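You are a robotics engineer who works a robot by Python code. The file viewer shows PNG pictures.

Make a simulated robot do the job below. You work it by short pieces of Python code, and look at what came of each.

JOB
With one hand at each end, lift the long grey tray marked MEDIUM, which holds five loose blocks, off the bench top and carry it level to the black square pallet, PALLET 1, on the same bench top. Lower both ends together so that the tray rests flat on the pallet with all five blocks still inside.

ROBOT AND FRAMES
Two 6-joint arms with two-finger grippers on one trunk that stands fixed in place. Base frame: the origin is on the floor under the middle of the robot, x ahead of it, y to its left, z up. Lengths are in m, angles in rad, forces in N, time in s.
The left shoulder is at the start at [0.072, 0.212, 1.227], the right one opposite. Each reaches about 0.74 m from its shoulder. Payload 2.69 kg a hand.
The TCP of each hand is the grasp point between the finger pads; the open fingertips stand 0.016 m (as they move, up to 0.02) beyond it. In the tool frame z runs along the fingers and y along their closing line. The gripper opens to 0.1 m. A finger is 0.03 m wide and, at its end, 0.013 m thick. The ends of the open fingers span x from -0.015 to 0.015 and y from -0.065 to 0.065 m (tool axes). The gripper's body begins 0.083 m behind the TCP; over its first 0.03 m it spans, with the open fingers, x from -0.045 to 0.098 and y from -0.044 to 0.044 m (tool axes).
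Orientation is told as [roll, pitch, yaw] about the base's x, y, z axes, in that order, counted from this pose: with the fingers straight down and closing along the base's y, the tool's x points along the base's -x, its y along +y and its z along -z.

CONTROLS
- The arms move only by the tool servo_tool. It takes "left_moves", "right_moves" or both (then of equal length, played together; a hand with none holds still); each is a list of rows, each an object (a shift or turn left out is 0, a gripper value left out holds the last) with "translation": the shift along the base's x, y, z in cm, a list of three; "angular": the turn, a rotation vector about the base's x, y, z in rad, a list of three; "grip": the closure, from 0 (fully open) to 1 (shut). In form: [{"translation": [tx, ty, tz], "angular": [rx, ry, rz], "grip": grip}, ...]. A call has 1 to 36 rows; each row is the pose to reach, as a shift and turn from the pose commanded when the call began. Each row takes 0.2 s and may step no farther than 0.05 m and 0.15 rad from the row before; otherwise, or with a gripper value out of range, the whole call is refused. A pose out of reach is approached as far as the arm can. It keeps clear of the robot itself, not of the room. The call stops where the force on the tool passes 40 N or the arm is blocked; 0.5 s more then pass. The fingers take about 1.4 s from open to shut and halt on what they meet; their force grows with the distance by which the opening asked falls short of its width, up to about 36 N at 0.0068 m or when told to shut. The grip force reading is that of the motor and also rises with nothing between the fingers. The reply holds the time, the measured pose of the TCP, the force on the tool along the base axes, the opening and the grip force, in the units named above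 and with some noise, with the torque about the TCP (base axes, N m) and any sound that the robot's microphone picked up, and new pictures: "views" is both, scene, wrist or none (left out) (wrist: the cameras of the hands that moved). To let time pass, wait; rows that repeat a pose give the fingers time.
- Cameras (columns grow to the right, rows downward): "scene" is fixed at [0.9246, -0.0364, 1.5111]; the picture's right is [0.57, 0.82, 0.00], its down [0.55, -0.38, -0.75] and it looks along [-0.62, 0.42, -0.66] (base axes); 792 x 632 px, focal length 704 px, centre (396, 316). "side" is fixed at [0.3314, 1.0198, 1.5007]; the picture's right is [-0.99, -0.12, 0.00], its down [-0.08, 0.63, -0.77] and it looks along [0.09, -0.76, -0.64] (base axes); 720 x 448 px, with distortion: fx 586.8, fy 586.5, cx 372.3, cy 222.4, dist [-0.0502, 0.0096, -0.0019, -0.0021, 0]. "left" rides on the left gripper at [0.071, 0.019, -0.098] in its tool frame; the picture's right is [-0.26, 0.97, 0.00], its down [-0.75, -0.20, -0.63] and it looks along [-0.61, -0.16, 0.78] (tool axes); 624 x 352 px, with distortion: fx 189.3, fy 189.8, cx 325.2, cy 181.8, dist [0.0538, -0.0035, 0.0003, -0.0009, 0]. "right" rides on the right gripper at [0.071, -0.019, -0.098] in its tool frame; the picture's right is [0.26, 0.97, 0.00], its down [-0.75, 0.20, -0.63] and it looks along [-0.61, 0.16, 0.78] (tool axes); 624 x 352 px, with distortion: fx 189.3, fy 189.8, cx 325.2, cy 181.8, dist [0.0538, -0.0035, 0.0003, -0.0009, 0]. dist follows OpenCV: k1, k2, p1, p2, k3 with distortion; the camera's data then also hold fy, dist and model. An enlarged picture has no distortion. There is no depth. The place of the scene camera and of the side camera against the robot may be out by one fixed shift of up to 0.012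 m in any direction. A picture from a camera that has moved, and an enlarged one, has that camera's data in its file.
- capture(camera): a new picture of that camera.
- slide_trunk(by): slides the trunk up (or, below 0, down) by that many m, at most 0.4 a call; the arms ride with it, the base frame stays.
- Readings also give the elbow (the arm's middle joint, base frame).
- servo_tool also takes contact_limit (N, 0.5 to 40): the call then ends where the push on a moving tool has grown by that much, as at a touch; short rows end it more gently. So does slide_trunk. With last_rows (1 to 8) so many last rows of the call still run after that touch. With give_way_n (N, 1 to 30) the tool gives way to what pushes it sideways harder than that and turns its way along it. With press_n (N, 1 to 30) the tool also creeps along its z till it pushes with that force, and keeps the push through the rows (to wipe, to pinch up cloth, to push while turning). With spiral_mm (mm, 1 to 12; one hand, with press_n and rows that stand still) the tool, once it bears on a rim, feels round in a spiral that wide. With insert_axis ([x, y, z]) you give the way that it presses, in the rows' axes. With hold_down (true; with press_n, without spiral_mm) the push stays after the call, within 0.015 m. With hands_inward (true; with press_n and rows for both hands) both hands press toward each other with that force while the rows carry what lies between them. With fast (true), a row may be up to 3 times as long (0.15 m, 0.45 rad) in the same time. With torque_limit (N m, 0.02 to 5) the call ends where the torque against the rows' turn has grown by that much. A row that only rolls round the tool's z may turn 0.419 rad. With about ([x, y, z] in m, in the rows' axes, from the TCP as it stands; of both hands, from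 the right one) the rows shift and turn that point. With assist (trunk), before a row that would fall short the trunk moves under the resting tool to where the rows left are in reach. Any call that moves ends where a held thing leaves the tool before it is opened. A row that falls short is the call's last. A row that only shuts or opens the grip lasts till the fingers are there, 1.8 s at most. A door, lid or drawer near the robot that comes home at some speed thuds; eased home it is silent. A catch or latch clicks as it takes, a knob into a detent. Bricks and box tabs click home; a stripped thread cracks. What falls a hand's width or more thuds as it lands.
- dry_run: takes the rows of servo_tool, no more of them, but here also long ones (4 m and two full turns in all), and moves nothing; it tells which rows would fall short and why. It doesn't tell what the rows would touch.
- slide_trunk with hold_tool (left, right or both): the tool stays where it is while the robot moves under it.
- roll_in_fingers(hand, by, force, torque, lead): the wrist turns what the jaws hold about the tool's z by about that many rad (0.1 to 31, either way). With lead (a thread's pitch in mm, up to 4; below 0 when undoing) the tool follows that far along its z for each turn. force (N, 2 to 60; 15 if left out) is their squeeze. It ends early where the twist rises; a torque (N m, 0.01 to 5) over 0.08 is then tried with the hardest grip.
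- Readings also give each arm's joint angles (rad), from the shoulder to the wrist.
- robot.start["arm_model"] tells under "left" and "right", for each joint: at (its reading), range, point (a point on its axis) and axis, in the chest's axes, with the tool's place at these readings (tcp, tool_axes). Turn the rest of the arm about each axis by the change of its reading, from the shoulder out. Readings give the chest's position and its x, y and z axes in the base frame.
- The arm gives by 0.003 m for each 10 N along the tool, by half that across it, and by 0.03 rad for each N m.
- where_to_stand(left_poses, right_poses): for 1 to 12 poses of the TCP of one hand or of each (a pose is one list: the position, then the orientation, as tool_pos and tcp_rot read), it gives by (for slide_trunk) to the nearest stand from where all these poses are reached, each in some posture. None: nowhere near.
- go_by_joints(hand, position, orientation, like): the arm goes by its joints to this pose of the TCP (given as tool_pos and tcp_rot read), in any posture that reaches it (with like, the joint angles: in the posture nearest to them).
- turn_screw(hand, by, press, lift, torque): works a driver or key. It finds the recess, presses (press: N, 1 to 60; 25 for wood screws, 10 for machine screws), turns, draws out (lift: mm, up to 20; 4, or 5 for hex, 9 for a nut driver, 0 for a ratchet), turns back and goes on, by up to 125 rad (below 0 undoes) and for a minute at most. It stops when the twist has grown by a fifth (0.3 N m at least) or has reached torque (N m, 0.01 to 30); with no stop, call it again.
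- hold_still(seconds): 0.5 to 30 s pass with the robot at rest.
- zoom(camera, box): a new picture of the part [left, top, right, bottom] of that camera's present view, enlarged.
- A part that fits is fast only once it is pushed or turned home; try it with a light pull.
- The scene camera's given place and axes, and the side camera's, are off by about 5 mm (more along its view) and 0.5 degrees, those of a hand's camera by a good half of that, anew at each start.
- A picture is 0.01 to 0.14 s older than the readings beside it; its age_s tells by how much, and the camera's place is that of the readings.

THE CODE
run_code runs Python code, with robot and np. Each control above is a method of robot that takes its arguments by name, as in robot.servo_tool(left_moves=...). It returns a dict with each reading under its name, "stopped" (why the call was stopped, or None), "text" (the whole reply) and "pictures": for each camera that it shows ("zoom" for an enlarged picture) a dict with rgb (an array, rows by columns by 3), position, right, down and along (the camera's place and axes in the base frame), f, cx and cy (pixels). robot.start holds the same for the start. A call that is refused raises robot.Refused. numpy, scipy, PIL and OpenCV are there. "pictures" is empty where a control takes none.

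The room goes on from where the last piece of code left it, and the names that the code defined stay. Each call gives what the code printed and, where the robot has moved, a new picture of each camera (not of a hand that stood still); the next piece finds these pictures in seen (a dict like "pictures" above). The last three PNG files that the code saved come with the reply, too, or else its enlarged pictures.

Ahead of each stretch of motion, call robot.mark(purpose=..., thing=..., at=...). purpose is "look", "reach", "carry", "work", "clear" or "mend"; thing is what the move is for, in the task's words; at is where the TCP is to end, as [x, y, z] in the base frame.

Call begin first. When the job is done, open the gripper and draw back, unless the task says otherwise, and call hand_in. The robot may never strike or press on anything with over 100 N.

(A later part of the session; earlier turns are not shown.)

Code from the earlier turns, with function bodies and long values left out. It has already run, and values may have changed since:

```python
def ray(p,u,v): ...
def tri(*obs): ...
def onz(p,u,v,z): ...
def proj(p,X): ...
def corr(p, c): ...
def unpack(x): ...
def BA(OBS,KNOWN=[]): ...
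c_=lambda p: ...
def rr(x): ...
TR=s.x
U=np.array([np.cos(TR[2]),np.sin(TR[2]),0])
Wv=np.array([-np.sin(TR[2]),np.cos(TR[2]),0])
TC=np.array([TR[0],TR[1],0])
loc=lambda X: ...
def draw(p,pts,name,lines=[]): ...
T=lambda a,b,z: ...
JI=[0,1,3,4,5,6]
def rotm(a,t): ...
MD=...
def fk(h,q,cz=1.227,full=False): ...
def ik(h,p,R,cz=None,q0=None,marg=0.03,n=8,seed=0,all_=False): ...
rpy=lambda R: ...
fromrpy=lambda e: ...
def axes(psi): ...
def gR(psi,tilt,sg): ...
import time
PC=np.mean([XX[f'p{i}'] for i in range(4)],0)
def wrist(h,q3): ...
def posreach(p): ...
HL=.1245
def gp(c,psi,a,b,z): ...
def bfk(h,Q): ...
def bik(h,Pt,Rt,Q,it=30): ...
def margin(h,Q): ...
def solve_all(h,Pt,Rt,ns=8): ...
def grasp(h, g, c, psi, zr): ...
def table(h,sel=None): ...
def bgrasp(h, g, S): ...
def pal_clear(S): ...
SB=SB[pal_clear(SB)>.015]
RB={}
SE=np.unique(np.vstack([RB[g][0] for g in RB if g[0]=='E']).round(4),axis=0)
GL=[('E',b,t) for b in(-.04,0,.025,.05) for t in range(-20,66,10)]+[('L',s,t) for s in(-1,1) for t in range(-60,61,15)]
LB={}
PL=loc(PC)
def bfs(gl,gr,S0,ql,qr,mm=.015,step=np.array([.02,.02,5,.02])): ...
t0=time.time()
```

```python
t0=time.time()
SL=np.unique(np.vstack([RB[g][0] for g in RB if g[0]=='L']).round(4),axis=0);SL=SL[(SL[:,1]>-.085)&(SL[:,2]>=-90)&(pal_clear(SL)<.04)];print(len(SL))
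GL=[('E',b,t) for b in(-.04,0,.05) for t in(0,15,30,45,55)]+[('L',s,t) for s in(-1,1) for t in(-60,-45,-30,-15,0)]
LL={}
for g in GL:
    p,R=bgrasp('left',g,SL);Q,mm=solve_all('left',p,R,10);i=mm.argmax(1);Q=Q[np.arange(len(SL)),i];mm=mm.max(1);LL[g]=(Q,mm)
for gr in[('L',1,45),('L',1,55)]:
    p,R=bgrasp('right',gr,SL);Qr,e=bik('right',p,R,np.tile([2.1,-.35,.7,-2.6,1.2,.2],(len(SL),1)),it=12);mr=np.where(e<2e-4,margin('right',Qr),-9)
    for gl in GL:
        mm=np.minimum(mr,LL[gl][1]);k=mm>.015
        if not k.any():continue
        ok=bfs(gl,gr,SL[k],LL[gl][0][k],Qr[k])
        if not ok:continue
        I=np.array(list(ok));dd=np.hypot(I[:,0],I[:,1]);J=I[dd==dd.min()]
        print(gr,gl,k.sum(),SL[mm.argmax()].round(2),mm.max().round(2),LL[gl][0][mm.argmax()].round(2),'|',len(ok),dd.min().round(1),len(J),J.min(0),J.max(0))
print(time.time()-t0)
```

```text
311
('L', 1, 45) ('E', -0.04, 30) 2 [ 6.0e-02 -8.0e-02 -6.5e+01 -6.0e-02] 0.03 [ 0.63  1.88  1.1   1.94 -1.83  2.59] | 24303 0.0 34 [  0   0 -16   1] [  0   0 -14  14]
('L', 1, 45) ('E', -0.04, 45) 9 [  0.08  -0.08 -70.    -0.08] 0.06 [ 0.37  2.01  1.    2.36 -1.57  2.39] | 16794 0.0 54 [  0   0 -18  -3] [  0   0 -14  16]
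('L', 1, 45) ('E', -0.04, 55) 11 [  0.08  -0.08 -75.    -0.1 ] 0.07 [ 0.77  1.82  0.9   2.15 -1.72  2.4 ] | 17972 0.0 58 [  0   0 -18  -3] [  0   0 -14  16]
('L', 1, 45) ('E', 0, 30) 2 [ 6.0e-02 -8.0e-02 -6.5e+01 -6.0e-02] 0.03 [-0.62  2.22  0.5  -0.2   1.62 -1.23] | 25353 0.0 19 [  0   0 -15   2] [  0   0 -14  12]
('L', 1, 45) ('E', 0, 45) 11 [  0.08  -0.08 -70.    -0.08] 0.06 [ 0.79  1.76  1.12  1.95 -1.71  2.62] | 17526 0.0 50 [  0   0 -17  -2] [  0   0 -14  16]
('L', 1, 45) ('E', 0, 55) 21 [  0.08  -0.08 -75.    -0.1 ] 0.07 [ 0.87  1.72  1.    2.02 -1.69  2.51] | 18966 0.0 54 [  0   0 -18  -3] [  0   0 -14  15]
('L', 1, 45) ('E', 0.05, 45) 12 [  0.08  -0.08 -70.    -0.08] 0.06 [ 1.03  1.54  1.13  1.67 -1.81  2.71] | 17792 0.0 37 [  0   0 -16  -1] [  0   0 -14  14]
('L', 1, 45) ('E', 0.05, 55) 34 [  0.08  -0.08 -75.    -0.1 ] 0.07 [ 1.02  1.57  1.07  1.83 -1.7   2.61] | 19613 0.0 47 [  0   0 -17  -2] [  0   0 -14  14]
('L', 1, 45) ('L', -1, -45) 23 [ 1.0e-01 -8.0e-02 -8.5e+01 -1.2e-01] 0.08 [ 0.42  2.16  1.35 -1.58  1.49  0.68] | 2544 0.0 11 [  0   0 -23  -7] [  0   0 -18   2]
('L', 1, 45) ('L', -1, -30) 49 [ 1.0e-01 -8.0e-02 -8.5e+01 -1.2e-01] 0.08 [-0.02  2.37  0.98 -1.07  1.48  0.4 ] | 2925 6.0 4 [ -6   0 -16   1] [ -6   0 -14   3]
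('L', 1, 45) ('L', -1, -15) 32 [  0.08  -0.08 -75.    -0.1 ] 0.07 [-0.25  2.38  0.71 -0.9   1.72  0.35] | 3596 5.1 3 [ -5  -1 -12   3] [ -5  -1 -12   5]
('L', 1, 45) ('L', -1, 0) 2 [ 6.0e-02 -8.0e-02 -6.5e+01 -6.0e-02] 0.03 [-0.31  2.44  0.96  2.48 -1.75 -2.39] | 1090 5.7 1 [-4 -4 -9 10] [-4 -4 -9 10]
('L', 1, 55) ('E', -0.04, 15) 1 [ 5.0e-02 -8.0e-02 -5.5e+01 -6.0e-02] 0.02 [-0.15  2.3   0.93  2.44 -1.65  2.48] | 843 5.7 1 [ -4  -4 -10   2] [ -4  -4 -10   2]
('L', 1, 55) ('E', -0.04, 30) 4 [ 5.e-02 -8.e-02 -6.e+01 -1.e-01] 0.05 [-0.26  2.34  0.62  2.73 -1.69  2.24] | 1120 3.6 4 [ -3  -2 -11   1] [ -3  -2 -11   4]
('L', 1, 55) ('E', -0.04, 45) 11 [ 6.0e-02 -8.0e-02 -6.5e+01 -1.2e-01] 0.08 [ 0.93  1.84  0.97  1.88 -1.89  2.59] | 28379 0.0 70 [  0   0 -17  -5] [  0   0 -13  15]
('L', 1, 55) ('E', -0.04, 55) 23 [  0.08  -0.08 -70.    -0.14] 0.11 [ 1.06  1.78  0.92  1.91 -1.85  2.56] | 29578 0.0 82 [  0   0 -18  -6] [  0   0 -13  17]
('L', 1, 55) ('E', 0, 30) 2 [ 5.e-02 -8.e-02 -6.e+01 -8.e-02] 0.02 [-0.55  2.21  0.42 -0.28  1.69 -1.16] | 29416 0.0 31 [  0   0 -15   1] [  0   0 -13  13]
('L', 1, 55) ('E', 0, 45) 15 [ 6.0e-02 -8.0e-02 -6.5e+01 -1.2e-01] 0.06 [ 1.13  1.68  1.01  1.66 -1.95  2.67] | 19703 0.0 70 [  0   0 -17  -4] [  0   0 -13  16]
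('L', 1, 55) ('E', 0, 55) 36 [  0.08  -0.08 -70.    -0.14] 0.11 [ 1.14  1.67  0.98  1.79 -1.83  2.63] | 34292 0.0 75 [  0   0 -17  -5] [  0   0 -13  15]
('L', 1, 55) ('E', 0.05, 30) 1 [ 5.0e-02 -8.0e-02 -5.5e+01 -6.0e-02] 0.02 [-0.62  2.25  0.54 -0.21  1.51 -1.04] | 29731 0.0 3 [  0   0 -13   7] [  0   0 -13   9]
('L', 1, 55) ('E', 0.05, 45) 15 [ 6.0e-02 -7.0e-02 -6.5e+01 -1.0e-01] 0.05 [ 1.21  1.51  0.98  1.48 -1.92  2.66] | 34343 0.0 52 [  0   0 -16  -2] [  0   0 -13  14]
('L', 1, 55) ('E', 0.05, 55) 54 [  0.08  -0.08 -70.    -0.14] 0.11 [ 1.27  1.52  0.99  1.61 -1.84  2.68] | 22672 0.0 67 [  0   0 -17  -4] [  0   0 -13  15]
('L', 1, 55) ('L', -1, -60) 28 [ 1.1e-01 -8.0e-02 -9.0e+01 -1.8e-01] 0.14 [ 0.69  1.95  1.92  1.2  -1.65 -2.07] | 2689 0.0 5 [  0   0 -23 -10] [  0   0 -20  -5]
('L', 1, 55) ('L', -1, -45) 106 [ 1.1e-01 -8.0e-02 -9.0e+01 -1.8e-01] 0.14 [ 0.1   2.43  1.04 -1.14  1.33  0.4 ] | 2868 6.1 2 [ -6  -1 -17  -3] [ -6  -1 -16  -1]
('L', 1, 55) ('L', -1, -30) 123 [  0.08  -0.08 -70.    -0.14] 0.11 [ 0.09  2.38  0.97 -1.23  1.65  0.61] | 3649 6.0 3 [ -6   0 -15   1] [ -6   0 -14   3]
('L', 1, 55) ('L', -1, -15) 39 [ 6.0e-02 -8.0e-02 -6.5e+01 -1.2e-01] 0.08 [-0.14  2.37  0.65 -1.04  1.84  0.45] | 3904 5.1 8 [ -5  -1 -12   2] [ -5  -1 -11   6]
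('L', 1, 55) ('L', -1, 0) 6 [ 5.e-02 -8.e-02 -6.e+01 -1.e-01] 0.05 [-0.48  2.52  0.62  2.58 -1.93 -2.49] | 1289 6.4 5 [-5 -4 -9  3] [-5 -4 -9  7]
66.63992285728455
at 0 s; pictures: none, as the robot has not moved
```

```python
np.set_printoptions(suppress=True,linewidth=170)
def trace(h,g,S,q0):
    p,R=bgrasp(h,g,S);q=np.array(q0,float)[None];out=[]
    for i in range(len(S)):
        qn,e=bik(h,p[i:i+1],R[i:i+1],q,25);q=q+((qn-q+np.pi)%(2*np.pi)-np.pi);out.append(np.r_[q[0],e,margin(h,q)])
    return np.array(out)
def lin(*W,n=10):
    return np.vstack([np.linspace(a,b,n+1)[(i>0):] for i,(a,b) in enumerate(zip(W,W[1:]))])
gl=('E',.02,52);gr=('L',1,52)
Sl=np.array([.075,-.082,-75,-.11]);Sp=np.array([PL[0],PL[1],-75,-.02])
for nm,S in(('lift',Sl),('place',Sp),('start',np.array([0,0,0,.324]))):
    Q,mm=solve_all('left',*bgrasp('left',gl,S[None]),60);u_,i=np.unique(Q[0][mm[0]>-.15].round(1),axis=0,return_index=True);print(nm,np.c_[Q[0][mm[0]>-.15][i],mm[0][mm[0]>-.15][i]].round(2))
for q0 in([.87,1.72,1,2.02,-1.69,2.51],[.5,1.7,.8,-1.1,1.7,-.6]):
    S=lin(Sl,[.075,-.082,-75,.324],[0,0,0,.324]);print(np.c_[S,trace('left',gl,S,q0)].round(2))
    S=lin(Sl,Sp);print(np.c_[S,trace('left',gl,S,q0)].round(2))
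print(np.c_[S,trace('right',gr,S,[2.2,-.3,.6,-2.5,1.6,.3])].round(2))
```

```text
lift [[ 1.12  1.59  0.98  1.76 -1.86  2.57  0.15]
 [ 1.37  1.53  0.34 -1.81  1.93 -1.17 -0.01]]
place [[ 1.2   0.95  1.07  1.2  -1.59  2.73  0.29]
 [ 1.29  1.02  0.48 -1.92  1.49 -0.93  0.05]]
start [[-0.65  1.13  1.6  -0.09 -0.49 -1.51  0.5 ]
 [-0.64  1.49  1.55 -2.86  0.44  1.62  0.01]]
[[  0.08  -0.08 -75.    -0.11   1.12   1.59   0.98   1.76  -1.86   2.57   0.     0.15]
 [  0.08  -0.08 -75.    -0.07   0.66   1.76   1.11   2.12  -1.55   2.5    0.     0.3 ]
 [  0.08  -0.08 -75.    -0.02   0.25   1.9    1.16   2.46  -1.29   2.31   0.     0.32]
 [  0.08  -0.08 -75.     0.02  -0.06   1.98   1.18   2.72  -1.13   2.11   0.     0.14]
 [  0.08  -0.08 -75.     0.06  -0.15   1.94   1.23   2.76  -1.03   2.03   0.     0.11]
 [  0.08  -0.08 -75.     0.11  -0.15   1.83   1.29   2.65  -0.97   2.03   0.     0.21]
 [  0.08  -0.08 -75.     0.15  -0.12   1.7    1.33   2.51  -0.93   2.05   0.     0.36]
 [  0.08  -0.08 -75.     0.19  -0.09   1.56   1.33   2.36  -0.92   2.05   0.     0.39]
 [  0.08  -0.08 -75.     0.24  -0.05   1.42   1.3    2.22  -0.93   2.04   0.     0.38]
 [  0.08  -0.08 -75.     0.28   0.     1.29   1.22   2.11  -0.96   1.98   0.     0.35]
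 [  0.08  -0.08 -75.     0.32   0.07   1.16   1.08   2.03  -1.01   1.88   0.     0.29]
 [  0.07  -0.07 -67.5    0.32  -0.03   1.21   1.15   2.08  -0.86   1.96   0.     0.32]
 [  0.06  -0.07 -60.     0.32  -0.14   1.25   1.23   2.11  -0.71   2.06   0.     0.35]
 [  0.05  -0.06 -52.5    0.32  -0.25   1.28   1.31   2.1   -0.54   2.18   0.     0.39]
 [  0.04  -0.05 -45.     0.32  -0.35   1.31   1.41   2.    -0.37   2.39   0.     0.42]
 [  0.04  -0.04 -37.5    0.32  -0.46   1.29   1.52   1.58  -0.22   2.87   0.     0.47]
 [  0.03  -0.03 -30.     0.32  -0.52   1.21   1.55   0.94  -0.17   3.51   0.     0.48]
 [  0.02  -0.02 -22.5    0.32  -0.56   1.16   1.52   0.43  -0.17   4.04   0.     0.47]
 [  0.02  -0.02 -15.     0.32  -0.6    1.14   1.51   0.08  -0.22   4.45   0.     0.46]
 [  0.01  -0.01  -7.5    0.32  -0.63   1.14   1.55  -0.06  -0.34   4.67   0.     0.48]
 [  0.     0.     0.     0.32  -0.65   1.13   1.6   -0.09  -0.49   4.78   0.     0.5 ]]
[[  0.08  -0.08 -75.    -0.11   1.12   1.59   0.98   1.76  -1.86   2.57   0.     0.15]
 [  0.1   -0.08 -75.    -0.1    1.06   1.57   1.06   1.79  -1.78   2.62   0.     0.23]
 [  0.12  -0.07 -75.    -0.09   1.03   1.53   1.12   1.77  -1.73   2.67   0.     0.28]
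 [  0.15  -0.07 -75.    -0.08   1.03   1.47   1.17   1.73  -1.69   2.71   0.     0.32]
 [  0.17  -0.07 -75.    -0.07   1.03   1.41   1.2    1.67  -1.67   2.74   0.     0.34]
 [  0.2   -0.06 -75.    -0.06   1.05   1.34   1.22   1.6   -1.65   2.76   0.     0.35]
 [  0.22  -0.06 -75.    -0.06   1.07   1.26   1.22   1.53  -1.65   2.78   0.     0.35]
 [  0.25  -0.05 -75.    -0.05   1.1    1.18   1.21   1.45  -1.64   2.78   0.     0.34]
 [  0.27  -0.05 -75.    -0.04   1.13   1.11   1.18   1.36  -1.63   2.77   0.     0.33]
 [  0.29  -0.05 -75.    -0.03   1.16   1.03   1.13   1.28  -1.62   2.76   0.     0.31]
 [  0.32  -0.04 -75.    -0.02   1.2    0.95   1.07   1.2   -1.59   2.73   0.     0.29]]
[[  0.08  -0.08 -75.    -0.11   1.37   1.53   0.34  -1.81   1.93  -1.17   0.    -0.01]
 [  0.08  -0.08 -75.    -0.07   0.87   1.58   0.58  -1.34   1.78  -1.08   0.     0.09]
 [  0.08  -0.08 -75.    -0.02   0.46   1.63   0.75  -0.99   1.57  -1.11   0.     0.16]
 [  0.08  -0.08 -75.     0.02   0.14   1.66   0.88  -0.75   1.37  -1.19   0.     0.21]
 [  0.08  -0.08 -75.     0.06  -0.01   1.63   0.96  -0.66   1.25  -1.27   0.     0.24]
 [  0.08  -0.08 -75.     0.11  -0.05   1.54   0.99  -0.7    1.19  -1.32   0.     0.25]
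 [  0.08  -0.08 -75.     0.15  -0.03   1.44   0.97  -0.77   1.16  -1.37   0.     0.25]
 [  0.08  -0.08 -75.     0.19  -0.01   1.33   0.93  -0.85   1.15  -1.43   0.     0.23]
 [  0.08  -0.08 -75.     0.24   0.03   1.22   0.85  -0.92   1.15  -1.51   0.     0.2 ]
 [  0.08  -0.08 -75.     0.28   0.08   1.12   0.73  -0.98   1.17  -1.61   0.     0.15]
 [  0.08  -0.08 -75.     0.32   0.17   1.02   0.54  -1.03   1.2   -1.76   0.     0.08]
 [  0.07  -0.07 -67.5    0.32   0.05   1.05   0.65  -0.94   1.06  -1.67   0.     0.12]
 [  0.06  -0.07 -60.     0.32  -0.06   1.07   0.76  -0.86   0.92  -1.6    0.     0.16]
 [  0.05  -0.06 -52.5    0.32  -0.17   1.09   0.86  -0.79   0.77  -1.52   0.     0.21]
 [  0.04  -0.05 -45.     0.32  -0.28   1.11   0.97  -0.72   0.61  -1.45   0.     0.25]
 [  0.04  -0.04 -37.5    0.32  -0.37   1.13   1.07  -0.68   0.45  -1.37   0.     0.29]
 [  0.03  -0.03 -30.     0.32  -0.46   1.15   1.16  -0.66   0.29  -1.27   0.     0.32]
 [  0.02  -0.02 -22.5    0.32  -0.53   1.17   1.23  -0.72   0.15  -1.1    0.     0.35]
 [  0.02  -0.02 -15.     0.32  -0.59   1.22   1.26  -1.07   0.06  -0.61   0.     0.36]
 [  0.01  -0.01  -7.5    0.32  -0.62   1.47   1.45  -2.72   0.26   1.38   0.     0.14]
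 [  0.     0.     0.     0.32  -0.64   1.49   1.55  -2.86   0.44   1.62   0.     0.01]]
[[  0.08  -0.08 -75.    -0.11   1.37   1.53   0.34  -1.81   1.93  -1.17   0.    -0.01]
 [  0.1   -0.08 -75.    -0.1    1.25   1.49   0.45  -1.69   1.88  -1.08   0.     0.04]
 [  0.12  -0.07 -75.    -0.09   1.19   1.45   0.53  -1.65   1.82  -1.02   0.     0.07]
 [  0.15  -0.07 -75.    -0.08   1.16   1.41   0.58  -1.64   1.77  -0.97   0.     0.09]
 [  0.17  -0.07 -75.    -0.07   1.16   1.36   0.62  -1.65   1.73  -0.93   0.     0.11]
 [  0.2   -0.06 -75.    -0.06   1.16   1.3    0.63  -1.68   1.69  -0.91   0.     0.11]
 [  0.22  -0.06 -75.    -0.06   1.17   1.25   0.64  -1.72   1.65  -0.89   0.     0.12]
 [  0.25  -0.05 -75.    -0.05   1.19   1.19   0.63  -1.77   1.62  -0.89   0.     0.11]
 [  0.27  -0.05 -75.    -0.04   1.22   1.13   0.6   -1.82   1.58  -0.89   0.     0.1 ]
 [  0.29  -0.05 -75.    -0.03   1.25   1.07   0.55  -1.87   1.54  -0.9    0.     0.08]
 [  0.32  -0.04 -75.    -0.02   1.29   1.02   0.48  -1.92   1.49  -0.93   0.     0.05]]
[[  0.08  -0.08 -75.    -0.11   2.02  -0.36   0.8   -2.56   1.48   0.18   0.     0.04]
 [  0.1   -0.08 -75.    -0.1    1.94  -0.34   0.86  -2.58   1.51   0.13   0.     0.06]
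 [  0.12  -0.07 -75.    -0.09   1.86  -0.32   0.91  -2.59   1.52   0.08   0.     0.08]
 [  0.15  -0.07 -75.    -0.08   1.8   -0.3    0.94  -2.59   1.52   0.04   0.     0.1 ]
 [  0.17  -0.07 -75.    -0.07   1.75  -0.27   0.95  -2.58   1.52  -0.02   0.     0.13]
 [  0.2   -0.06 -75.    -0.06   1.7   -0.24   0.95  -2.57   1.51  -0.07   0.     0.16]
 [  0.22  -0.06 -75.    -0.06   1.66  -0.21   0.94  -2.55   1.49  -0.12   0.     0.19]
 [  0.25  -0.05 -75.    -0.05   1.63  -0.17   0.91  -2.52   1.46  -0.18   0.     0.22]
 [  0.27  -0.05 -75.    -0.04   1.61  -0.14   0.87  -2.49   1.43  -0.24   0.     0.21]
 [  0.29  -0.05 -75.    -0.03   1.59  -0.1    0.81  -2.46   1.39  -0.31   0.     0.18]
 [  0.32  -0.04 -75.    -0.02   1.59  -0.07   0.74  -2.42   1.35  -0.38   0.     0.15]]
at 0 s; pictures: none, as the robot has not moved
```

```python
def slide_path(H,end=(.075,-.082,-75),n=20):
    s=np.linspace(0,1,n+1)
    ps=end[2]*np.interp(s,[0,.2,.5,1],[0,.1,.45,1]);w=end[1]*np.interp(s,[0,.2,.5,1],[0,.35,.75,1]);u=end[0]*np.interp(s,[0,.2,.5,.75,1],[0,.2,.45,.6,1])
    return np.c_[u,w,ps,np.full(n+1,H)]
for gl in[('E',b,t) for b in(0,.05) for t in(45,52,60)]:
    print(gl)
    for H in(.05,.1,.15,.2,.25,.324,.38):
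        S=np.vstack([lin(Sl,np.r_[Sl[:3],H]),slide_path(H)[::-1]]);tr=trace('left',gl,S,[1.1,1.6,1,1.76,-1.86,2.57])
        print(H,'err',tr[:,6].max().round(4),'marg',tr[:11,7].min().round(2),tr[11:,7].min().round(2),'min|q6|',abs(tr[:,4]).min().round(2),'q7',tr[:,5].min().round(2),tr[:,5].max().round(2),'start',tr[-1,:6].round(2))
```

```text
('E', 0, 45)
0.05 err 0.1208 marg -0.07 -0.4 min|q6| 1.07 q7 1.84 3.5 start [-0.09  2.    1.11  1.87 -1.33  3.5 ]
0.1 err 0.134 marg -0.07 -0.27 min|q6| 0.7 q7 1.82 2.99 start [-0.73  2.13  0.89  2.66 -0.97  2.99]
0.15 err 0.1502 marg -0.07 -1.1 min|q6| 0.12 q7 1.43 2.55 start [-0.97  2.5   1.86  3.82  0.59  2.33]
0.2 err 0.1141 marg -0.07 -3.25 min|q6| 0.33 q7 -1.05 2.55 start [-0.9   1.44  1.79  6.11 -0.46 -1.05]
0.25 err 0.1136 marg -0.07 -3.12 min|q6| 0.04 q7 -0.9 2.54 start [-1.02  1.57  1.68  5.99 -0.32 -0.78]
0.324 err 0.0 marg -0.07 0.33 min|q6| 0.16 q7 2.01 4.74 start [-0.74  1.24  1.72  0.11 -0.54  4.73]
0.38 err 0.0 marg -0.07 0.22 min|q6| 0.28 q7 1.82 4.43 start [-0.56  0.98  1.57  0.13 -0.53  4.43]
('E', 0, 52)
0.05 err 0.1524 marg -0.17 -2.2 min|q6| 1.01 q7 1.89 4.01 start [-2.92  2.4  -1.59  3.96 -1.52  4.01]
0.1 err 0.1721 marg -0.44 -3.33 min|q6| 0.74 q7 -1.35 2.54 start [-0.64  1.33  2.18  6.19 -1.23 -1.35]
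0.15 err 0.1415 marg -0.3 -2.97 min|q6| 0.65 q7 -0.92 2.54 start [-0.88  1.38  1.99  5.83 -0.77 -0.92]
0.2 err 0.1144 marg -0.32 -2.92 min|q6| 0.68 q7 -0.2 2.54 start [-1.27  1.98  1.85  5.78 -0.76 -0.2 ]
0.25 err 0.0662 marg -0.31 -2.89 min|q6| 0.13 q7 -0.51 2.54 start [-1.12  1.7   1.74  5.75 -0.57 -0.44]
0.324 err 0.0509 marg -0.8 -0.41 min|q6| 0.06 q7 1.54 2.54 start [-0.73  1.54  1.68  3.28  0.52  1.83]
0.38 err 0.0107 marg -0.18 0.14 min|q6| 0.12 q7 1.6 4.68 start [-0.56  0.91  1.48 -0.22 -0.43  4.68]
('E', 0, 60)
0.05 err 0.1811 marg -0.62 -3.28 min|q6| 0.98 q7 -1.49 2.45 start [-0.48  1.28  2.25  6.14 -1.57 -1.49]
0.1 err 0.1704 marg -1.05 -3.11 min|q6| 1.1 q7 -0.3 2.45 start [-1.28  2.11  2.1   5.97 -1.44 -0.3 ]
0.15 err 0.1346 marg -0.77 -2.91 min|q6| 0.88 q7 -0.09 2.45 start [-1.41  2.12  1.96  5.77 -1.21 -0.09]
0.2 err 0.106 marg -0.59 -2.69 min|q6| 0.33 q7 -0.51 2.45 start [-1.01  1.47  1.81  5.55 -0.62 -0.51]
0.25 err 0.0239 marg -0.52 -2.69 min|q6| 0.49 q7 -0.4 2.45 start [-1.3   1.8   1.69  5.56 -0.73 -0.11]
0.324 err 0.0253 marg -0.7 -2.85 min|q6| 0.2 q7 -1.12 2.45 start [-0.7   1.05  1.57  5.71 -0.47 -1.12]
0.38 err 0.0285 marg -0.3 -1.08 min|q6| 0.95 q7 0.87 2.45 start [ 0.75  1.06 -1.03  2.79 -1.05  0.9 ]
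('E', 0.05, 45)
0.05 err 0.1341 marg -0.04 -0.23 min|q6| 0.74 q7 2.03 4.1 start [-0.33  2.16  1.62  1.6  -0.97  4.1 ]
0.1 err 0.0956 marg -0.04 -0.46 min|q6| 0.57 q7 1.9 3.3 start [-0.62  2.1   1.09  2.31 -0.76  3.3 ]
0.15 err 0.1275 marg -0.04 -0.84 min|q6| 0.05 q7 1.67 2.63 start [-1.11  2.49  1.47  3.7   0.21  2.41]
0.2 err 0.0569 marg -0.04 -0.97 min|q6| 0.02 q7 1.52 2.62 start [-1.14  2.31  1.47  3.4   0.2   2.56]
0.25 err 0.0269 marg -0.04 0.02 min|q6| 0.01 q7 2.3 6.49 start [-1.08  1.81  1.46 -0.43 -0.17  5.89]
0.324 err 0.0 marg -0.04 0.33 min|q6| 0.37 q7 2.14 4.38 start [-0.52  1.2   1.55  0.38 -0.56  4.38]
0.38 err 0.0 marg -0.04 0.23 min|q6| 0.41 q7 1.92 4.17 start [-0.36  0.99  1.38  0.34 -0.52  4.17]
('E', 0.05, 52)
0.05 err 0.1029 marg 0.16 -0.64 min|q6| 0.79 q7 1.71 3.42 start [-0.29  2.03  1.07  1.99 -0.97  3.42]
0.1 err 0.1632 marg 0.16 -0.9 min|q6| 0.07 q7 1.57 2.62 start [-0.4   1.79  1.78  3.76  0.78  1.57]
0.15 err 0.1231 marg 0.16 -1.17 min|q6| 0.13 q7 1.3 2.61 start [-1.07  2.45  1.61  3.55  0.37  2.52]
0.2 err 0.0602 marg 0.16 -1.86 min|q6| 0.14 q7 0.85 2.61 start [-1.06  2.24  1.56  3.3   0.29  2.57]
0.25 err 0.0078 marg 0.16 -2.54 min|q6| 0.09 q7 0.14 2.61 start [-1.3   1.99  1.4   5.4  -0.39  0.29]
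0.324 err 0.0 marg 0.16 0.3 min|q6| 0.22 q7 1.97 4.58 start [-0.52  1.11  1.51  0.07 -0.48  4.58]
0.38 err 0.0 marg 0.16 0.16 min|q6| 0.24 q7 1.71 4.42 start [-0.38  0.92  1.3   0.01 -0.39  4.42]
('E', 0.05, 60)
0.05 err 0.1701 marg 0.17 -1.17 min|q6| 0.41 q7 1.5 2.58 start [-0.63  2.48  1.71  4.03  0.76  1.97]
0.1 err 0.1681 marg 0.17 -3.16 min|q6| 0.8 q7 -0.32 2.58 start [-1.13  2.13  1.84  6.02 -0.95 -0.32]
0.15 err 0.1151 marg 0.17 -2.95 min|q6| 0.38 q7 -0.82 2.58 start [-0.77  1.43  1.7   5.81 -0.52 -0.82]
0.2 err 0.0588 marg 0.17 -2.74 min|q6| 0.45 q7 -0.1 2.58 start [-1.16  1.88  1.58  5.61 -0.56 -0.1 ]
0.25 err 0.0 marg 0.17 -3.01 min|q6| 0.21 q7 -0.89 2.58 start [-0.81  1.42  1.57  5.87 -0.46 -0.89]
0.324 err 0.0299 marg 0.18 0.24 min|q6| 0.01 q7 1.74 5.96 start [-0.51  1.04  1.39 -0.39 -0.38  4.94]
0.38 err 0.0277 marg 0.17 -0.88 min|q6| 0.85 q7 0.96 2.58 start [ 0.74  1.06 -0.8   2.73 -0.85  1.01]
at 0 s; pictures: none, as the robot has not moved
```

```python
t0=time.time()
SS=np.array([[u,w,d,H] for u in np.arange(.04,.12,.005) for w in(-.08,-.09) for d in range(-90,-49,5) for H in np.arange(-.14,0,.01)])
pc=pal_clear(SS);SS=SS[(pc>.02)&(pc<.0255)];print(len(SS))
MR={}
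for t in(40,45,50,55,60):
    Q,e=bik('right',*bgrasp('right',('L',1,t),SS),np.tile([2.1,-.35,.7,-2.6,1.2,.2],(len(SS),1)),it=15);MR[t]=(Q,np.where(e<2e-4,margin('right',Q),-9))
for gl in[('E',b,t) for b in(0,.025,.05) for t in(40,45,50,55,60)]:
    Q,e=bik('left',*bgrasp('left',gl,SS),np.tile([.8,1.6,.7,-1.3,1.7,-1.1],(len(SS),1)),it=25);ml=np.where(e<2e-4,margin('left',Q),-9)
    for t in(50,55):
        mm=np.minimum(ml/2,MR[t][1]);i=mm.argmax()
        print(gl,t,SS[i].round(3),mm[i].round(3),Q[i].round(2),MR[t][0][i].round(2))
    for H in(.28,.324,.36):
        S=np.vstack([lin(SS[i],np.r_[SS[i][:3],H]),slide_path(H,SS[i][:3])[::-1]]);tr=trace('left',gl,S,Q[i])
        print('    ',H,'err',tr[:,6].max().round(4),'marg',tr[:11,7].min().round(2),tr[11:,7].min().round(2),'min|q6|',abs(tr[:,4]).min().round(2),'start',tr[-1,:6].round(2))
print(time.time()-t0)
```

```text
rr 0.1025 marg -0.39 -0.68 min|q6| 0.11 start [-1.2   2.22  1.77  2.9   0.39 -3.29]
     0.324 err 0.0681 marg 0.09 0.26 min|q6| 0.12 start [-0.72  1.58  1.44 -2.14  0.33  1.03]
     0.36 err 0.0681 marg -0.89 -0.89 min|q6| 0.55 start [-1.88  2.7   1.57  2.69  0.81 -2.54]
('E', 0, 45) 50 [  0.065  -0.09  -65.     -0.1  ] 0.054 [ 0.91  1.72  0.62 -1.45  1.86 -0.93] [ 2.04 -0.33  0.6  -2.38  1.38 -0.08]
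('E', 0, 45) 55 [  0.055  -0.09  -60.     -0.11 ] 0.059 [ 0.69  1.84  0.65 -1.25  1.78 -0.88] [ 2.03 -0.33  0.56 -2.29  1.27 -0.19]
     0.28 err 0.0672 marg 0.12 -0.34 min|q6| 0.09 start [-1.13  1.7   1.66 -0.41 -0.36 -0.53]
     0.324 err 0.0759 marg -0.76 -0.76 min|q6| 0.57 start [-1.71  2.58  1.71  2.75  0.86 -2.74]
     0.36 err 0.0758 marg 0.12 0.2 min|q6| 0.11 start [-0.6   1.38  1.44 -2.51  0.39  1.17]
('E', 0, 50) 50 [  0.065  -0.09  -65.     -0.11 ] 0.058 [ 0.71  1.79  0.64 -1.18  1.75 -0.94] [ 2.1  -0.31  0.54 -2.34  1.36 -0.09]
('E', 0, 50) 55 [  0.065  -0.09  -65.     -0.11 ] 0.058 [ 0.71  1.79  0.64 -1.18  1.75 -0.94] [ 1.97 -0.34  0.75 -2.42  1.37 -0.04]
     0.28 err 0.0639 marg 0.12 -0.27 min|q6| 0.03 start [-1.43  1.99  1.58 -0.78 -0.57  0.18]
     0.324 err 0.0651 marg -0.88 -0.88 min|q6| 0.67 start [-1.8   2.65  1.71  2.82  1.01 -2.71]
     0.36 err 0.0561 marg 0.12 -0.05 min|q6| 0.0 start [-0.61  1.36  1.53 -2.85  0.44  1.48]
('E', 0, 55) 50 [  0.075  -0.09  -70.     -0.1  ] 0.056 [ 0.54  1.77  0.68 -0.95  1.64 -1.01] [ 1.99 -0.35  0.76 -2.49  1.47  0.06]
('E', 0, 55) 55 [  0.06  -0.08 -65.    -0.11] 0.052 [ 0.49  1.82  0.61 -0.92  1.63 -1.01] [ 2.03 -0.34  0.62 -2.38  1.3  -0.07]
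     0.28 err 0.0613 marg 0.0 0.11 min|q6| 0.14 start [-0.94  1.4   1.71 -0.43 -0.52 -0.86]
     0.324 err 0.0523 marg -1.06 -1.06 min|q6| 0.75 start [-1.88  2.72  1.68  2.9   1.14 -2.67]
     0.36 err 0.057 marg 0.08 0.08 min|q6| 0.03 start [-0.61  0.95  1.51 -0.36 -0.43 -1.42]
('E', 0, 60) 50 [  0.075  -0.08  -70.     -0.1  ] 0.062 [ 0.43  1.77  0.66 -0.79  1.56 -1.07] [ 2.04 -0.34  0.65 -2.45  1.41  0.03]
('E', 0, 60) 55 [  0.075  -0.09  -70.     -0.12 ] 0.061 [ 0.53  1.78  0.66 -0.86  1.61 -1.02] [ 1.97 -0.34  0.84 -2.5   1.45  0.08]
     0.28 err 0.0525 marg -0.86 -0.86 min|q6| 0.82 start [-1.68  2.55  1.84  2.86  1.19 -2.87]
     0.324 err 0.0479 marg -1.15 -1.15 min|q6| 0.82 start [-1.96  2.79  1.64  2.99  1.26 -2.63]
     0.36 err 0.0482 marg -1.17 -1.4 min|q6| 0.87 start [-2.13  2.92  1.46  3.09  1.22 -2.53]
('E', 0.025, 40) 50 [  0.055  -0.09  -60.     -0.08 ] 0.048 [ 0.83  1.73  0.7  -1.47  1.82 -0.83] [ 2.03 -0.35  0.51 -2.31  1.31 -0.22]
('E', 0.025, 40) 55 [  0.05  -0.08 -60.    -0.09] 0.04 [ 1.13  1.65  0.55 -1.79  1.92 -0.93] [ 2.01 -0.36  0.53 -2.31  1.22 -0.22]
     0.28 err 0.0427 marg 0.08 0.06 min|q6| 0.02 start [-0.87  1.77  1.35 -1.68  0.19  0.77]
     0.324 err 0.0456 marg 0.08 0.21 min|q6| 0.26 start [-0.59  1.47  1.29 -1.91  0.38  0.65]
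     0.36 err 0.0343 marg -0.94 -0.94 min|q6| 0.64 start [-1.91  2.71  1.45  2.64  0.74 -2.44]
('E', 0.025, 45) 50 [  0.065  -0.09  -65.     -0.1  ] 0.053 [ 1.06  1.64  0.61 -1.61  1.88 -0.91] [ 2.04 -0.33  0.6  -2.38  1.38 -0.08]
('E', 0.025, 45) 55 [  0.055  -0.09  -60.     -0.1  ] 0.057 [ 0.83  1.75  0.68 -1.39  1.78 -0.84] [ 1.98 -0.34  0.62 -2.32  1.29 -0.18]
     0.28 err 0.061 marg 0.13 0.1 min|q6| 0.02 start [-0.88  1.52  1.68  0.09 -0.42 -1.24]
     0.324 err 0.0612 marg 0.13 0.24 min|q6| 0.13 start [-0.61  1.49  1.37 -2.26  0.34  1.02]
     0.36 err 0.0519 marg -0.95 -0.95 min|q6| 0.58 start [-1.96  2.76  1.45  2.76  0.85 -2.49]
('E', 0.025, 50) 50 [  0.065  -0.09  -65.     -0.1  ] 0.066 [ 0.78  1.72  0.68 -1.27  1.72 -0.89] [ 2.04 -0.33  0.6  -2.38  1.38 -0.08]
('E', 0.025, 50) 55 [  0.055  -0.09  -60.     -0.12 ] 0.058 [ 0.83  1.77  0.66 -1.32  1.74 -0.84] [ 2.08 -0.31  0.5  -2.25  1.26 -0.21]
     0.28 err 0.0694 marg -0.56 -0.56 min|q6| 0.53 start [-1.47  2.39  1.74  2.79  0.75 -3.  ]
     0.324 err 0.0698 marg 0.12 -0.01 min|q6| 0.02 start [-0.62  1.49  1.48 -2.67  0.39  1.43]
     0.36 err 0.06 marg -1.04 -1.04 min|q6| 0.57 start [-2.02  2.81  1.43  2.87  0.95 -2.51]
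('E', 0.025, 55) 50 [  0.065  -0.09  -65.     -0.11 ] 0.075 [ 0.51  1.8   0.72 -0.95  1.56 -0.92] [ 2.1  -0.31  0.54 -2.34  1.36 -0.09]
('E', 0.025, 55) 55 [  0.065  -0.09  -65.     -0.12 ] 0.063 [ 0.79  1.73  0.66 -1.2   1.68 -0.9 ] [ 2.01 -0.32  0.7  -2.39  1.36 -0.05]
     0.28 err 0.0647 marg 0.13 0.25 min|q6| 0.02 start [-0.8   1.34  1.65 -0.27 -0.48 -1.1 ]
     0.324 err 0.0563 marg -0.94 -0.94 min|q6| 0.62 start [-1.9   2.73  1.57  2.89  1.05 -2.63]
     0.36 err 0.0537 marg -1.19 -1.19 min|q6| 0.66 start [-2.08  2.86  1.39  2.97  1.04 -2.51]
('E', 0.025, 60) 50 [  0.075  -0.09  -70.     -0.11 ] 0.072 [ 0.62  1.72  0.71 -0.97  1.58 -0.97] [ 2.04 -0.33  0.71 -2.45  1.46  0.05]
('E', 0.025, 60) 55 [  0.075  -0.09  -70.     -0.12 ] 0.061 [ 0.79  1.68  0.66 -1.13  1.66 -0.95] [ 1.97 -0.34  0.84 -2.5   1.45  0.08]
     0.28 err 0.0598 marg 0.12 0.21 min|q6| 0.13 start [-0.77  1.27  1.61 -0.46 -0.49 -1.01]
     0.324 err 0.0478 marg -1.1 -1.1 min|q6| 0.79 start [-1.97  2.79  1.53  2.98  1.15 -2.61]
     0.36 err 0.0462 marg -1.33 -2.26 min|q6| 0.01 start [-3.38  2.7  -0.83  0.26 -0.01  1.06]
('E', 0.05, 40) 50 [  0.055  -0.09  -60.     -0.08 ] 0.048 [ 1.02  1.63  0.67 -1.68  1.86 -0.83] [ 2.03 -0.35  0.51 -2.31  1.31 -0.22]
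('E', 0.05, 40) 55 [  0.055  -0.09  -60.     -0.09 ] 0.04 [ 1.14  1.6   0.63 -1.79  1.91 -0.85] [ 1.94 -0.36  0.67 -2.36  1.3  -0.17]
     0.28 err 0.0246 marg -0.42 -0.42 min|q6| 0.38 start [-1.42  2.38  1.56  2.65  0.39 -2.86]
     0.324 err 0.0243 marg -0.67 -0.67 min|q6| 0.55 start [-1.76  2.6   1.45  2.55  0.6  -2.49]
     0.36 err 0.0264 marg -0.87 -0.87 min|q6| 0.58 start [-1.97  2.73  1.31  2.57  0.67 -2.32]
('E', 0.05, 45) 50 [  0.065  -0.09  -65.     -0.09 ] 0.051 [ 1.07  1.59  0.64 -1.64  1.84 -0.88] [ 2.   -0.35  0.66 -2.41  1.4  -0.06]
('E', 0.05, 45) 55 [  0.055  -0.09  -60.     -0.1  ] 0.057 [ 1.04  1.65  0.65 -1.62  1.82 -0.82] [ 1.98 -0.34  0.62 -2.32  1.29 -0.18]
     0.28 err 0.0376 marg 0.12 0.27 min|q6| 0.1 start [-0.66  1.62  1.3  -1.89  0.28  0.78]
     0.324 err 0.0457 marg 0.12 0.22 min|q6| 0.23 start [-0.49  1.4   1.21 -2.    0.36  0.62]
     0.36 err 0.0621 marg -0.94 -0.94 min|q6| 0.56 start [-2.01  2.77  1.31  2.71  0.76 -2.4 ]
('E', 0.05, 50) 50 [  0.065  -0.09  -65.     -0.1  ] 0.063 [ 0.97  1.62  0.66 -1.47  1.75 -0.86] [ 2.04 -0.33  0.6  -2.38  1.38 -0.08]
('E', 0.05, 50) 55 [  0.055  -0.09  -60.     -0.11 ] 0.066 [ 0.9   1.7   0.68 -1.42  1.72 -0.81] [ 2.03 -0.33  0.56 -2.29  1.27 -0.19]
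     0.28 err 0.0437 marg 0.13 0.12 min|q6| 0.0 start [-0.67  1.66  1.41 -2.43  0.31  1.36]
     0.324 err 0.043 marg 0.13 0.22 min|q6| 0.12 start [-0.51  1.41  1.29 -2.36  0.33  1.  ]
     0.36 err 0.0436 marg 0.13 0.16 min|q6| 0.14 start [-0.41  1.26  1.18 -2.33  0.3   0.78]
('E', 0.05, 55) 50 [  0.065  -0.09  -65.     -0.1  ] 0.069 [ 0.69  1.7   0.74 -1.15  1.58 -0.87] [ 2.04 -0.33  0.6  -2.38  1.38 -0.08]
('E', 0.05, 55) 55 [  0.065  -0.09  -65.     -0.11 ] 0.061 [ 0.84  1.67  0.7  -1.28  1.65 -0.86] [ 1.97 -0.34  0.75 -2.42  1.37 -0.04]
     0.28 err 0.0431 marg -0.67 -0.67 min|q6| 0.67 start [-1.64  2.53  1.62  2.8   0.87 -2.8 ]
     0.324 err 0.0399 marg 0.14 -0.02 min|q6| 0.0 start [-0.52  1.4   1.4  -2.78  0.38  1.4 ]
     0.36 err 0.0329 marg -1.18 -1.18 min|q6| 0.67 start [-2.11  2.86  1.26  2.95  0.94 -2.47]
('E', 0.05, 60) 50 [  0.065  -0.09  -65.     -0.11 ] 0.076 [ 0.42  1.79  0.8  -0.81  1.41 -0.92] [ 2.1  -0.31  0.54 -2.34  1.36 -0.09]
('E', 0.05, 60) 55 [  0.065  -0.09  -65.     -0.12 ] 0.077 [ 0.67  1.72  0.74 -1.05  1.53 -0.88] [ 2.01 -0.32  0.7  -2.39  1.36 -0.05]
     0.28 err 0.0488 marg 0.15 0.24 min|q6| 0.08 start [-0.65  1.23  1.53 -0.34 -0.44 -1.19]
     0.324 err 0.0425 marg 0.15 0.17 min|q6| 0.05 start [-0.51  1.04  1.39 -0.39 -0.38 -1.35]
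     0.36 err 0.0453 marg -1.16 -2.16 min|q6| 0.09 start [-3.24  2.96 -0.71  3.13  0.09 -2.06]
3.0025811195373535
at 0 s; pictures: none, as the robot has not moved
```

```python
import heapq
def smin(h,Q):
    p,R,PT,AX=bfk(h,Q);J=np.concatenate([np.cross(AX,p[:,None]-PT),.2*AX],2);return np.linalg.svd(J,compute_uv=False)[:,-1]*np.sign(np.linalg.det(J))
def fix_clear(S):
    r=np.radians(S[:,2]);out=np.full(len(S),9.)
    for a in np.linspace(-.127,.127,26):
      for b in(-.077,0,.077):
        uu=S[:,0]+a*np.cos(r)-b*np.sin(r);ww=S[:,1]+a*np.sin(r)+b*np.cos(r)
        for x,y in((uu+.098,.085-ww),(.115-uu,.108-ww)):out=np.minimum(out,np.where((x>0)&(y>0),np.hypot(x,y),np.maximum(x,y)))
    return out
IG=np.array([[i,j,k] for i in range(-4,6) for j in range(-6,1) for k in range(-14,2)]);SG=IG*[.015,.015,5]
k=(pal_clear(SG)>.012)&(fix_clear(SG)>.006);IG=IG[k];SG=SG[k];print(len(SG))
def widest(gl,H,end):
    S=np.c_[SG,np.full(len(SG),H)];Q,mm=solve_all('left',*bgrasp('left',gl,S),14);N={}
    sm=smin('left',Q.reshape(-1,6)).reshape(mm.shape)
    for i,I in enumerate(map(tuple,IG)):
        L=[]
        for j in np.where(mm[i]>.05)[0]:
            if all(abs(Q[i,j]-q).max()>.1 for q,_ in L):L.append((Q[i,j],sm[i,j]))
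        N[I]=L
    out=[]
    for j0,(q0,s0) in enumerate(N[(0,0,0)]):
        pq=[(-abs(s0),0,(0,0,0),j0,None)];done={}
        while pq:
            v,l,I,j,par=heapq.heappop(pq)
            if (I,j) in done:continue
            done[(I,j)]=(-v,par);q,s=N[I][j]
            for d in np.ndindex(3,3,3):
                n=(I[0]+d[0]-1,I[1]+d[1]-1,I[2]+d[2]-1)
                for jn,(qn,sn) in enumerate(N.get(n,[])):
                    if (n,jn) not in done and sn*s>0 and abs((qn-q+np.pi)%(2*np.pi)-np.pi).max()<.5:heapq.heappush(pq,(max(v,-abs(sn)),l+1,n,jn,(I,j)))
        out.append((q0,s0,[(N[end][j][0],done[(end,j)][0]) for j in range(len(N[end])) if (end,j) in done],done))
    return out,N
t0=time.time()
print('initial',smin('left',MD['left']['at'][JI][None]))
for gl in[('E',b,t) for b in(0,.05) for t in(40,50,60)]:
    for H in(.27,.324,.38):
        o,N=widest(gl,H,(4,-6,-13))
        for q0,s0,L,_ in o:
            for q,v in L:print(gl,H,q0.round(2),round(s0,3),'->',q.round(2),round(v,4))
print(time.time()-t0)
```

```text
812
initial [0.0382954]
('E', 0, 40) 0.324 [-0.72  1.58  1.44 -2.14  0.33  1.03] -0.019 -> [-0.14  1.17  0.91 -1.06  0.97 -1.39] 0.0189
('E', 0, 40) 0.324 [-0.75  1.32  1.74  0.32 -0.55 -1.65] 0.05 -> [-0.23  1.32  1.42  1.88 -0.77  2.3 ] 0.0349
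('E', 0, 40) 0.38 [-0.53  1.29  1.29 -2.16  0.39  0.71] -0.024 -> [-0.03  1.03  0.69 -1.13  0.99 -1.56] 0.0242
('E', 0, 40) 0.38 [-0.55  1.04  1.6   0.33 -0.6  -1.98] 0.063 -> [-0.11  1.13  1.24  1.76 -0.84  2.18] 0.0353
('E', 0, 50) 0.324 [-0.73  1.17  1.68 -0.1  -0.52 -1.44] 0.047 -> [-0.25  1.31  1.31  2.22 -0.72  1.97] 0.0202
('E', 0, 50) 0.38 [-0.56  0.93  1.51 -0.11 -0.46 -1.69] 0.046 -> [-0.11  1.12  1.1   2.09 -0.81  1.85] 0.0222
('E', 0.05, 40) 0.27 [-0.69  1.65  1.25 -1.52  0.33  0.45] -0.024 -> [-0.01  1.25  0.98 -1.19  1.02 -1.17] 0.0244
('E', 0.05, 40) 0.27 [-0.78  1.58  1.65  0.56 -0.44 -1.64] 0.026 -> [-0.1   1.38  1.5   1.76 -0.85  2.53] 0.0263
('E', 0.05, 40) 0.324 [-0.45  1.39  1.16 -1.8   0.44  0.4 ] -0.03 -> [ 0.04  1.11  0.84 -1.26  1.   -1.3 ] 0.0298
('E', 0.05, 40) 0.324 [-0.5   1.25  1.56  0.59 -0.62 -2.04] 0.055 -> [-0.04  1.19  1.39  1.63 -0.89  2.44] 0.0421
('E', 0.05, 40) 0.38 [-0.31  1.19  0.99 -1.86  0.43  0.21] -0.028 -> [ 0.13  0.98  0.62 -1.28  0.99 -1.5 ] 0.0281
('E', 0.05, 40) 0.38 [-0.34  1.04  1.39  0.53 -0.61 -2.24] 0.056 -> [ 0.05  1.04  1.2   1.57 -0.91  2.28] 0.0397
('E', 0.05, 50) 0.27 [-0.75  1.43  1.62  0.09 -0.45 -1.37] 0.032 -> [-0.17  1.39  1.45  2.05 -0.69  2.27] 0.0288
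('E', 0.05, 50) 0.27 [-0.72  1.73  1.44 -2.5   0.3   1.51] -0.014 -> [-0.09  1.2   0.98 -0.94  0.91 -1.37] 0.0144
('E', 0.05, 50) 0.324 [-0.51  1.41  1.29 -2.36  0.33  1.  ] -0.019 -> [-0.01  1.06  0.82 -1.    0.94 -1.52] 0.0181
('E', 0.05, 50) 0.324 [-0.52  1.14  1.52  0.16 -0.5  -1.77] 0.053 -> [-0.09  1.2   1.32  1.92 -0.75  2.18] 0.0298
('E', 0.05, 50) 0.38 [-0.36  1.18  1.09 -2.28  0.27  0.64] -0.015 -> [ 0.12  0.92  0.54 -1.02  0.99 -1.74] 0.0145
('E', 0.05, 50) 0.38 [-0.38  0.94  1.33  0.12 -0.43 -1.95] 0.046 -> [ 0.03  1.04  1.1   1.88 -0.82  2.  ] 0.026
('E', 0.05, 60) 0.27 [-0.7   1.28  1.55 -0.35 -0.45 -1.12] 0.032 -> [-0.18  1.36  1.33  2.4  -0.66  1.91] 0.0127
('E', 0.05, 60) 0.324 [-0.51  1.04  1.39 -0.39 -0.38 -1.35] 0.029 -> [-0.08  1.18  1.18  2.27 -0.75  1.83] 0.0138
14.533002376556396
at 0 s; pictures: none, as the robot has not moved
```

```python
def mmarg(h,Q,e):
    p,R,PT,AX=bfk(h,Q);J=np.concatenate([np.cross(AX,p[:,None]-PT),.2*AX],2).transpose(0,2,1);Ji=np.linalg.inv(J+1e-9*np.eye(6));s=np.linalg.norm(Ji[:,:,:3],axis=2)
    rg=MD[h]['rg'];m=np.minimum(Q-rg[:,0],rg[:,1]-Q);m[:,2]=np.minimum(m[:,2],(Q[:,2]-.21)/2);m[:,5]=9;m[:,4]=np.minimum(m[:,4],abs(Q[:,4])/2)
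    return np.where(e<2e-4,np.minimum((m/s).min(1),.4/s.max(1))*1000,-99)
SS=np.array([[u,w,d,H] for u in np.arange(.03,.12,.005) for w in(-.08,-.09) for d in np.arange(-85,-49,2.5) for H in np.arange(-.16,0,.005)]);pc=pal_clear(SS);SS=SS[(pc>.02)&(pc<.0255)]
SP=np.array([[PL[0]-.005,PL[1],d,H] for d in np.arange(-85,-49,2.5) for H in np.arange(-.12,.3,.01)])
def ev(h,g,S,q0):
    Q,e=bik(h,*bgrasp(h,g,S),np.tile(q0,(len(S),1)),25);return Q,mmarg(h,Q,e)
ER={t:(ev('right',('L',1,t),SS,[2.1,-.35,.7,-2.6,1.2,.2]),ev('right',('L',1,t),SP,[1.4,-.1,.8,-2.4,1.2,-.4])) for t in(45,50,55,60)}
for br,qa,qb in(('up',[.8,1.6,.7,-1.3,1.7,-1.1],[.6,1.2,.9,-1.5,1.2,-.9]),('down',[.7,1.8,1.1,2,-1.6,2.5],[.6,1.2,1.3,1.5,-1.2,2.7])):
    for gl in[('E',b,t) for b in((0,.025,.05) if br=='up' else(0,)) for t in(40,45,50)]:
        a=ev('left',gl,SS,qa);b=ev('left',gl,SP,qb)
        for t in(50,55,60):
            m1=np.minimum(a[1],ER[t][0][1]);m2=np.minimum(b[1],ER[t][1][1]);i=m1.argmax();j=m2.argmax()
            print(br,gl,t,SS[i].round(3),m1[i].round(1),SP[j,2:].round(3),m2[j].round(1))
```

```text
up ('E', 0, 40) 50 [  0.065  -0.09  -65.     -0.08 ] 13.0 [-72.5    0.13] 27.3
up ('E', 0, 40) 55 [  0.05   -0.08  -60.     -0.085] 11.2 [-72.5    0.14] 27.4
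up ('E', 0, 40) 60 [  0.05   -0.08  -57.5    -0.095] 10.9 [-70.    0.1] 32.4
up ('E', 0, 45) 50 [  0.07  -0.09 -67.5   -0.09] 15.7 [-72.5    0.12] 27.7
up ('E', 0, 45) 55 [  0.065  -0.09  -65.     -0.1  ] 13.8 [-72.5    0.13] 32.1
up ('E', 0, 45) 60 [  0.055  -0.08  -62.5    -0.105] 12.8 [-70.     0.08] 32.9
up ('E', 0, 50) 50 [  0.075  -0.09  -70.     -0.1  ] 16.1 [-75.     0.12] 29.1
up ('E', 0, 50) 55 [  0.07   -0.09  -67.5    -0.115] 15.3 [-72.5   0.1] 35.1
up ('E', 0, 50) 60 [  0.07  -0.09 -67.5   -0.12] 13.9 [-72.5    0.12] 36.2
up ('E', 0.025, 40) 50 [  0.06  -0.09 -62.5   -0.08] 14.8 [-70.     0.12] 19.8
up ('E', 0.025, 40) 55 [  0.055  -0.09  -60.     -0.09 ] 15.5 [-70.     0.14] 22.9
up ('E', 0.025, 40) 60 [  0.05   -0.08  -57.5    -0.095] 13.6 [-67.5    0.08] 24.2
up ('E', 0.025, 45) 50 [  0.07   -0.09  -67.5    -0.095] 18.2 [-72.5    0.13] 22.2
up ('E', 0.025, 45) 55 [  0.06   -0.09  -62.5    -0.105] 18.3 [-70.    0.1] 26.9
up ('E', 0.025, 45) 60 [  0.055  -0.09  -60.     -0.11 ] 16.3 [-70.     0.13] 28.3
up ('E', 0.025, 50) 50 [  0.07  -0.09 -67.5   -0.1 ] 18.8 [-72.5    0.12] 26.7
up ('E', 0.025, 50) 55 [  0.065  -0.09  -65.     -0.115] 18.1 [-70.    0.1] 26.9
up ('E', 0.025, 50) 60 [  0.065  -0.09  -65.     -0.12 ] 16.9 [-70.    0.1] 32.7
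up ('E', 0.05, 40) 50 [  0.065  -0.09  -65.     -0.085] 17.7 [-67.5    0.12] 12.0
up ('E', 0.05, 40) 55 [  0.06   -0.09  -62.5    -0.095] 16.9 [-67.5    0.14] 16.4
up ('E', 0.05, 40) 60 [  0.05  -0.09 -57.5   -0.1 ] 16.1 [-67.5    0.14] 16.4
up ('E', 0.05, 45) 50 [  0.07  -0.09 -67.5   -0.09] 18.0 [-70.     0.13] 17.1
up ('E', 0.05, 45) 55 [  0.06  -0.09 -62.5   -0.1 ] 20.1 [-67.5   0.1] 18.6
up ('E', 0.05, 45) 60 [  0.055  -0.09  -60.     -0.11 ] 19.3 [-67.5    0.13] 22.5
up ('E', 0.05, 50) 50 [  0.07   -0.09  -67.5    -0.095] 20.6 [-70.     0.12] 19.8
up ('E', 0.05, 50) 55 [  0.065  -0.09  -65.     -0.105] 20.6 [-70.     0.12] 22.2
up ('E', 0.05, 50) 60 [  0.06   -0.09  -62.5    -0.115] 19.9 [-67.5    0.08] 24.2
down ('E', 0, 40) 50 [  0.07   -0.09  -67.5    -0.085] 13.6 [-77.5    0.15] 37.7
down ('E', 0, 40) 55 [  0.055  -0.08  -62.5    -0.09 ] 11.7 [-75.     0.14] 41.3
down ('E', 0, 40) 60 [  0.05  -0.08 -60.    -0.1 ] 9.5 [-72.5    0.09] 41.4
down ('E', 0, 45) 50 [  0.075  -0.09  -70.     -0.095] 17.0 [-77.5    0.14] 41.0
down ('E', 0, 45) 55 [  0.07   -0.09  -67.5    -0.105] 14.7 [-75.    0.1] 43.2
down ('E', 0, 45) 60 [  0.065  -0.09  -65.     -0.115] 12.3 [-75.     0.14] 44.7
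down ('E', 0, 50) 50 [  0.08   -0.09  -72.5    -0.105] 18.5 [-77.5    0.12] 42.8
down ('E', 0, 50) 55 [  0.075  -0.08  -70.     -0.105] 16.9 [-77.5    0.13] 43.7
down ('E', 0, 50) 60 [  0.07   -0.08  -67.5    -0.115] 15.6 [-75.    0.1] 47.1
at 0 s; pictures: none, as the robot has not moved
```

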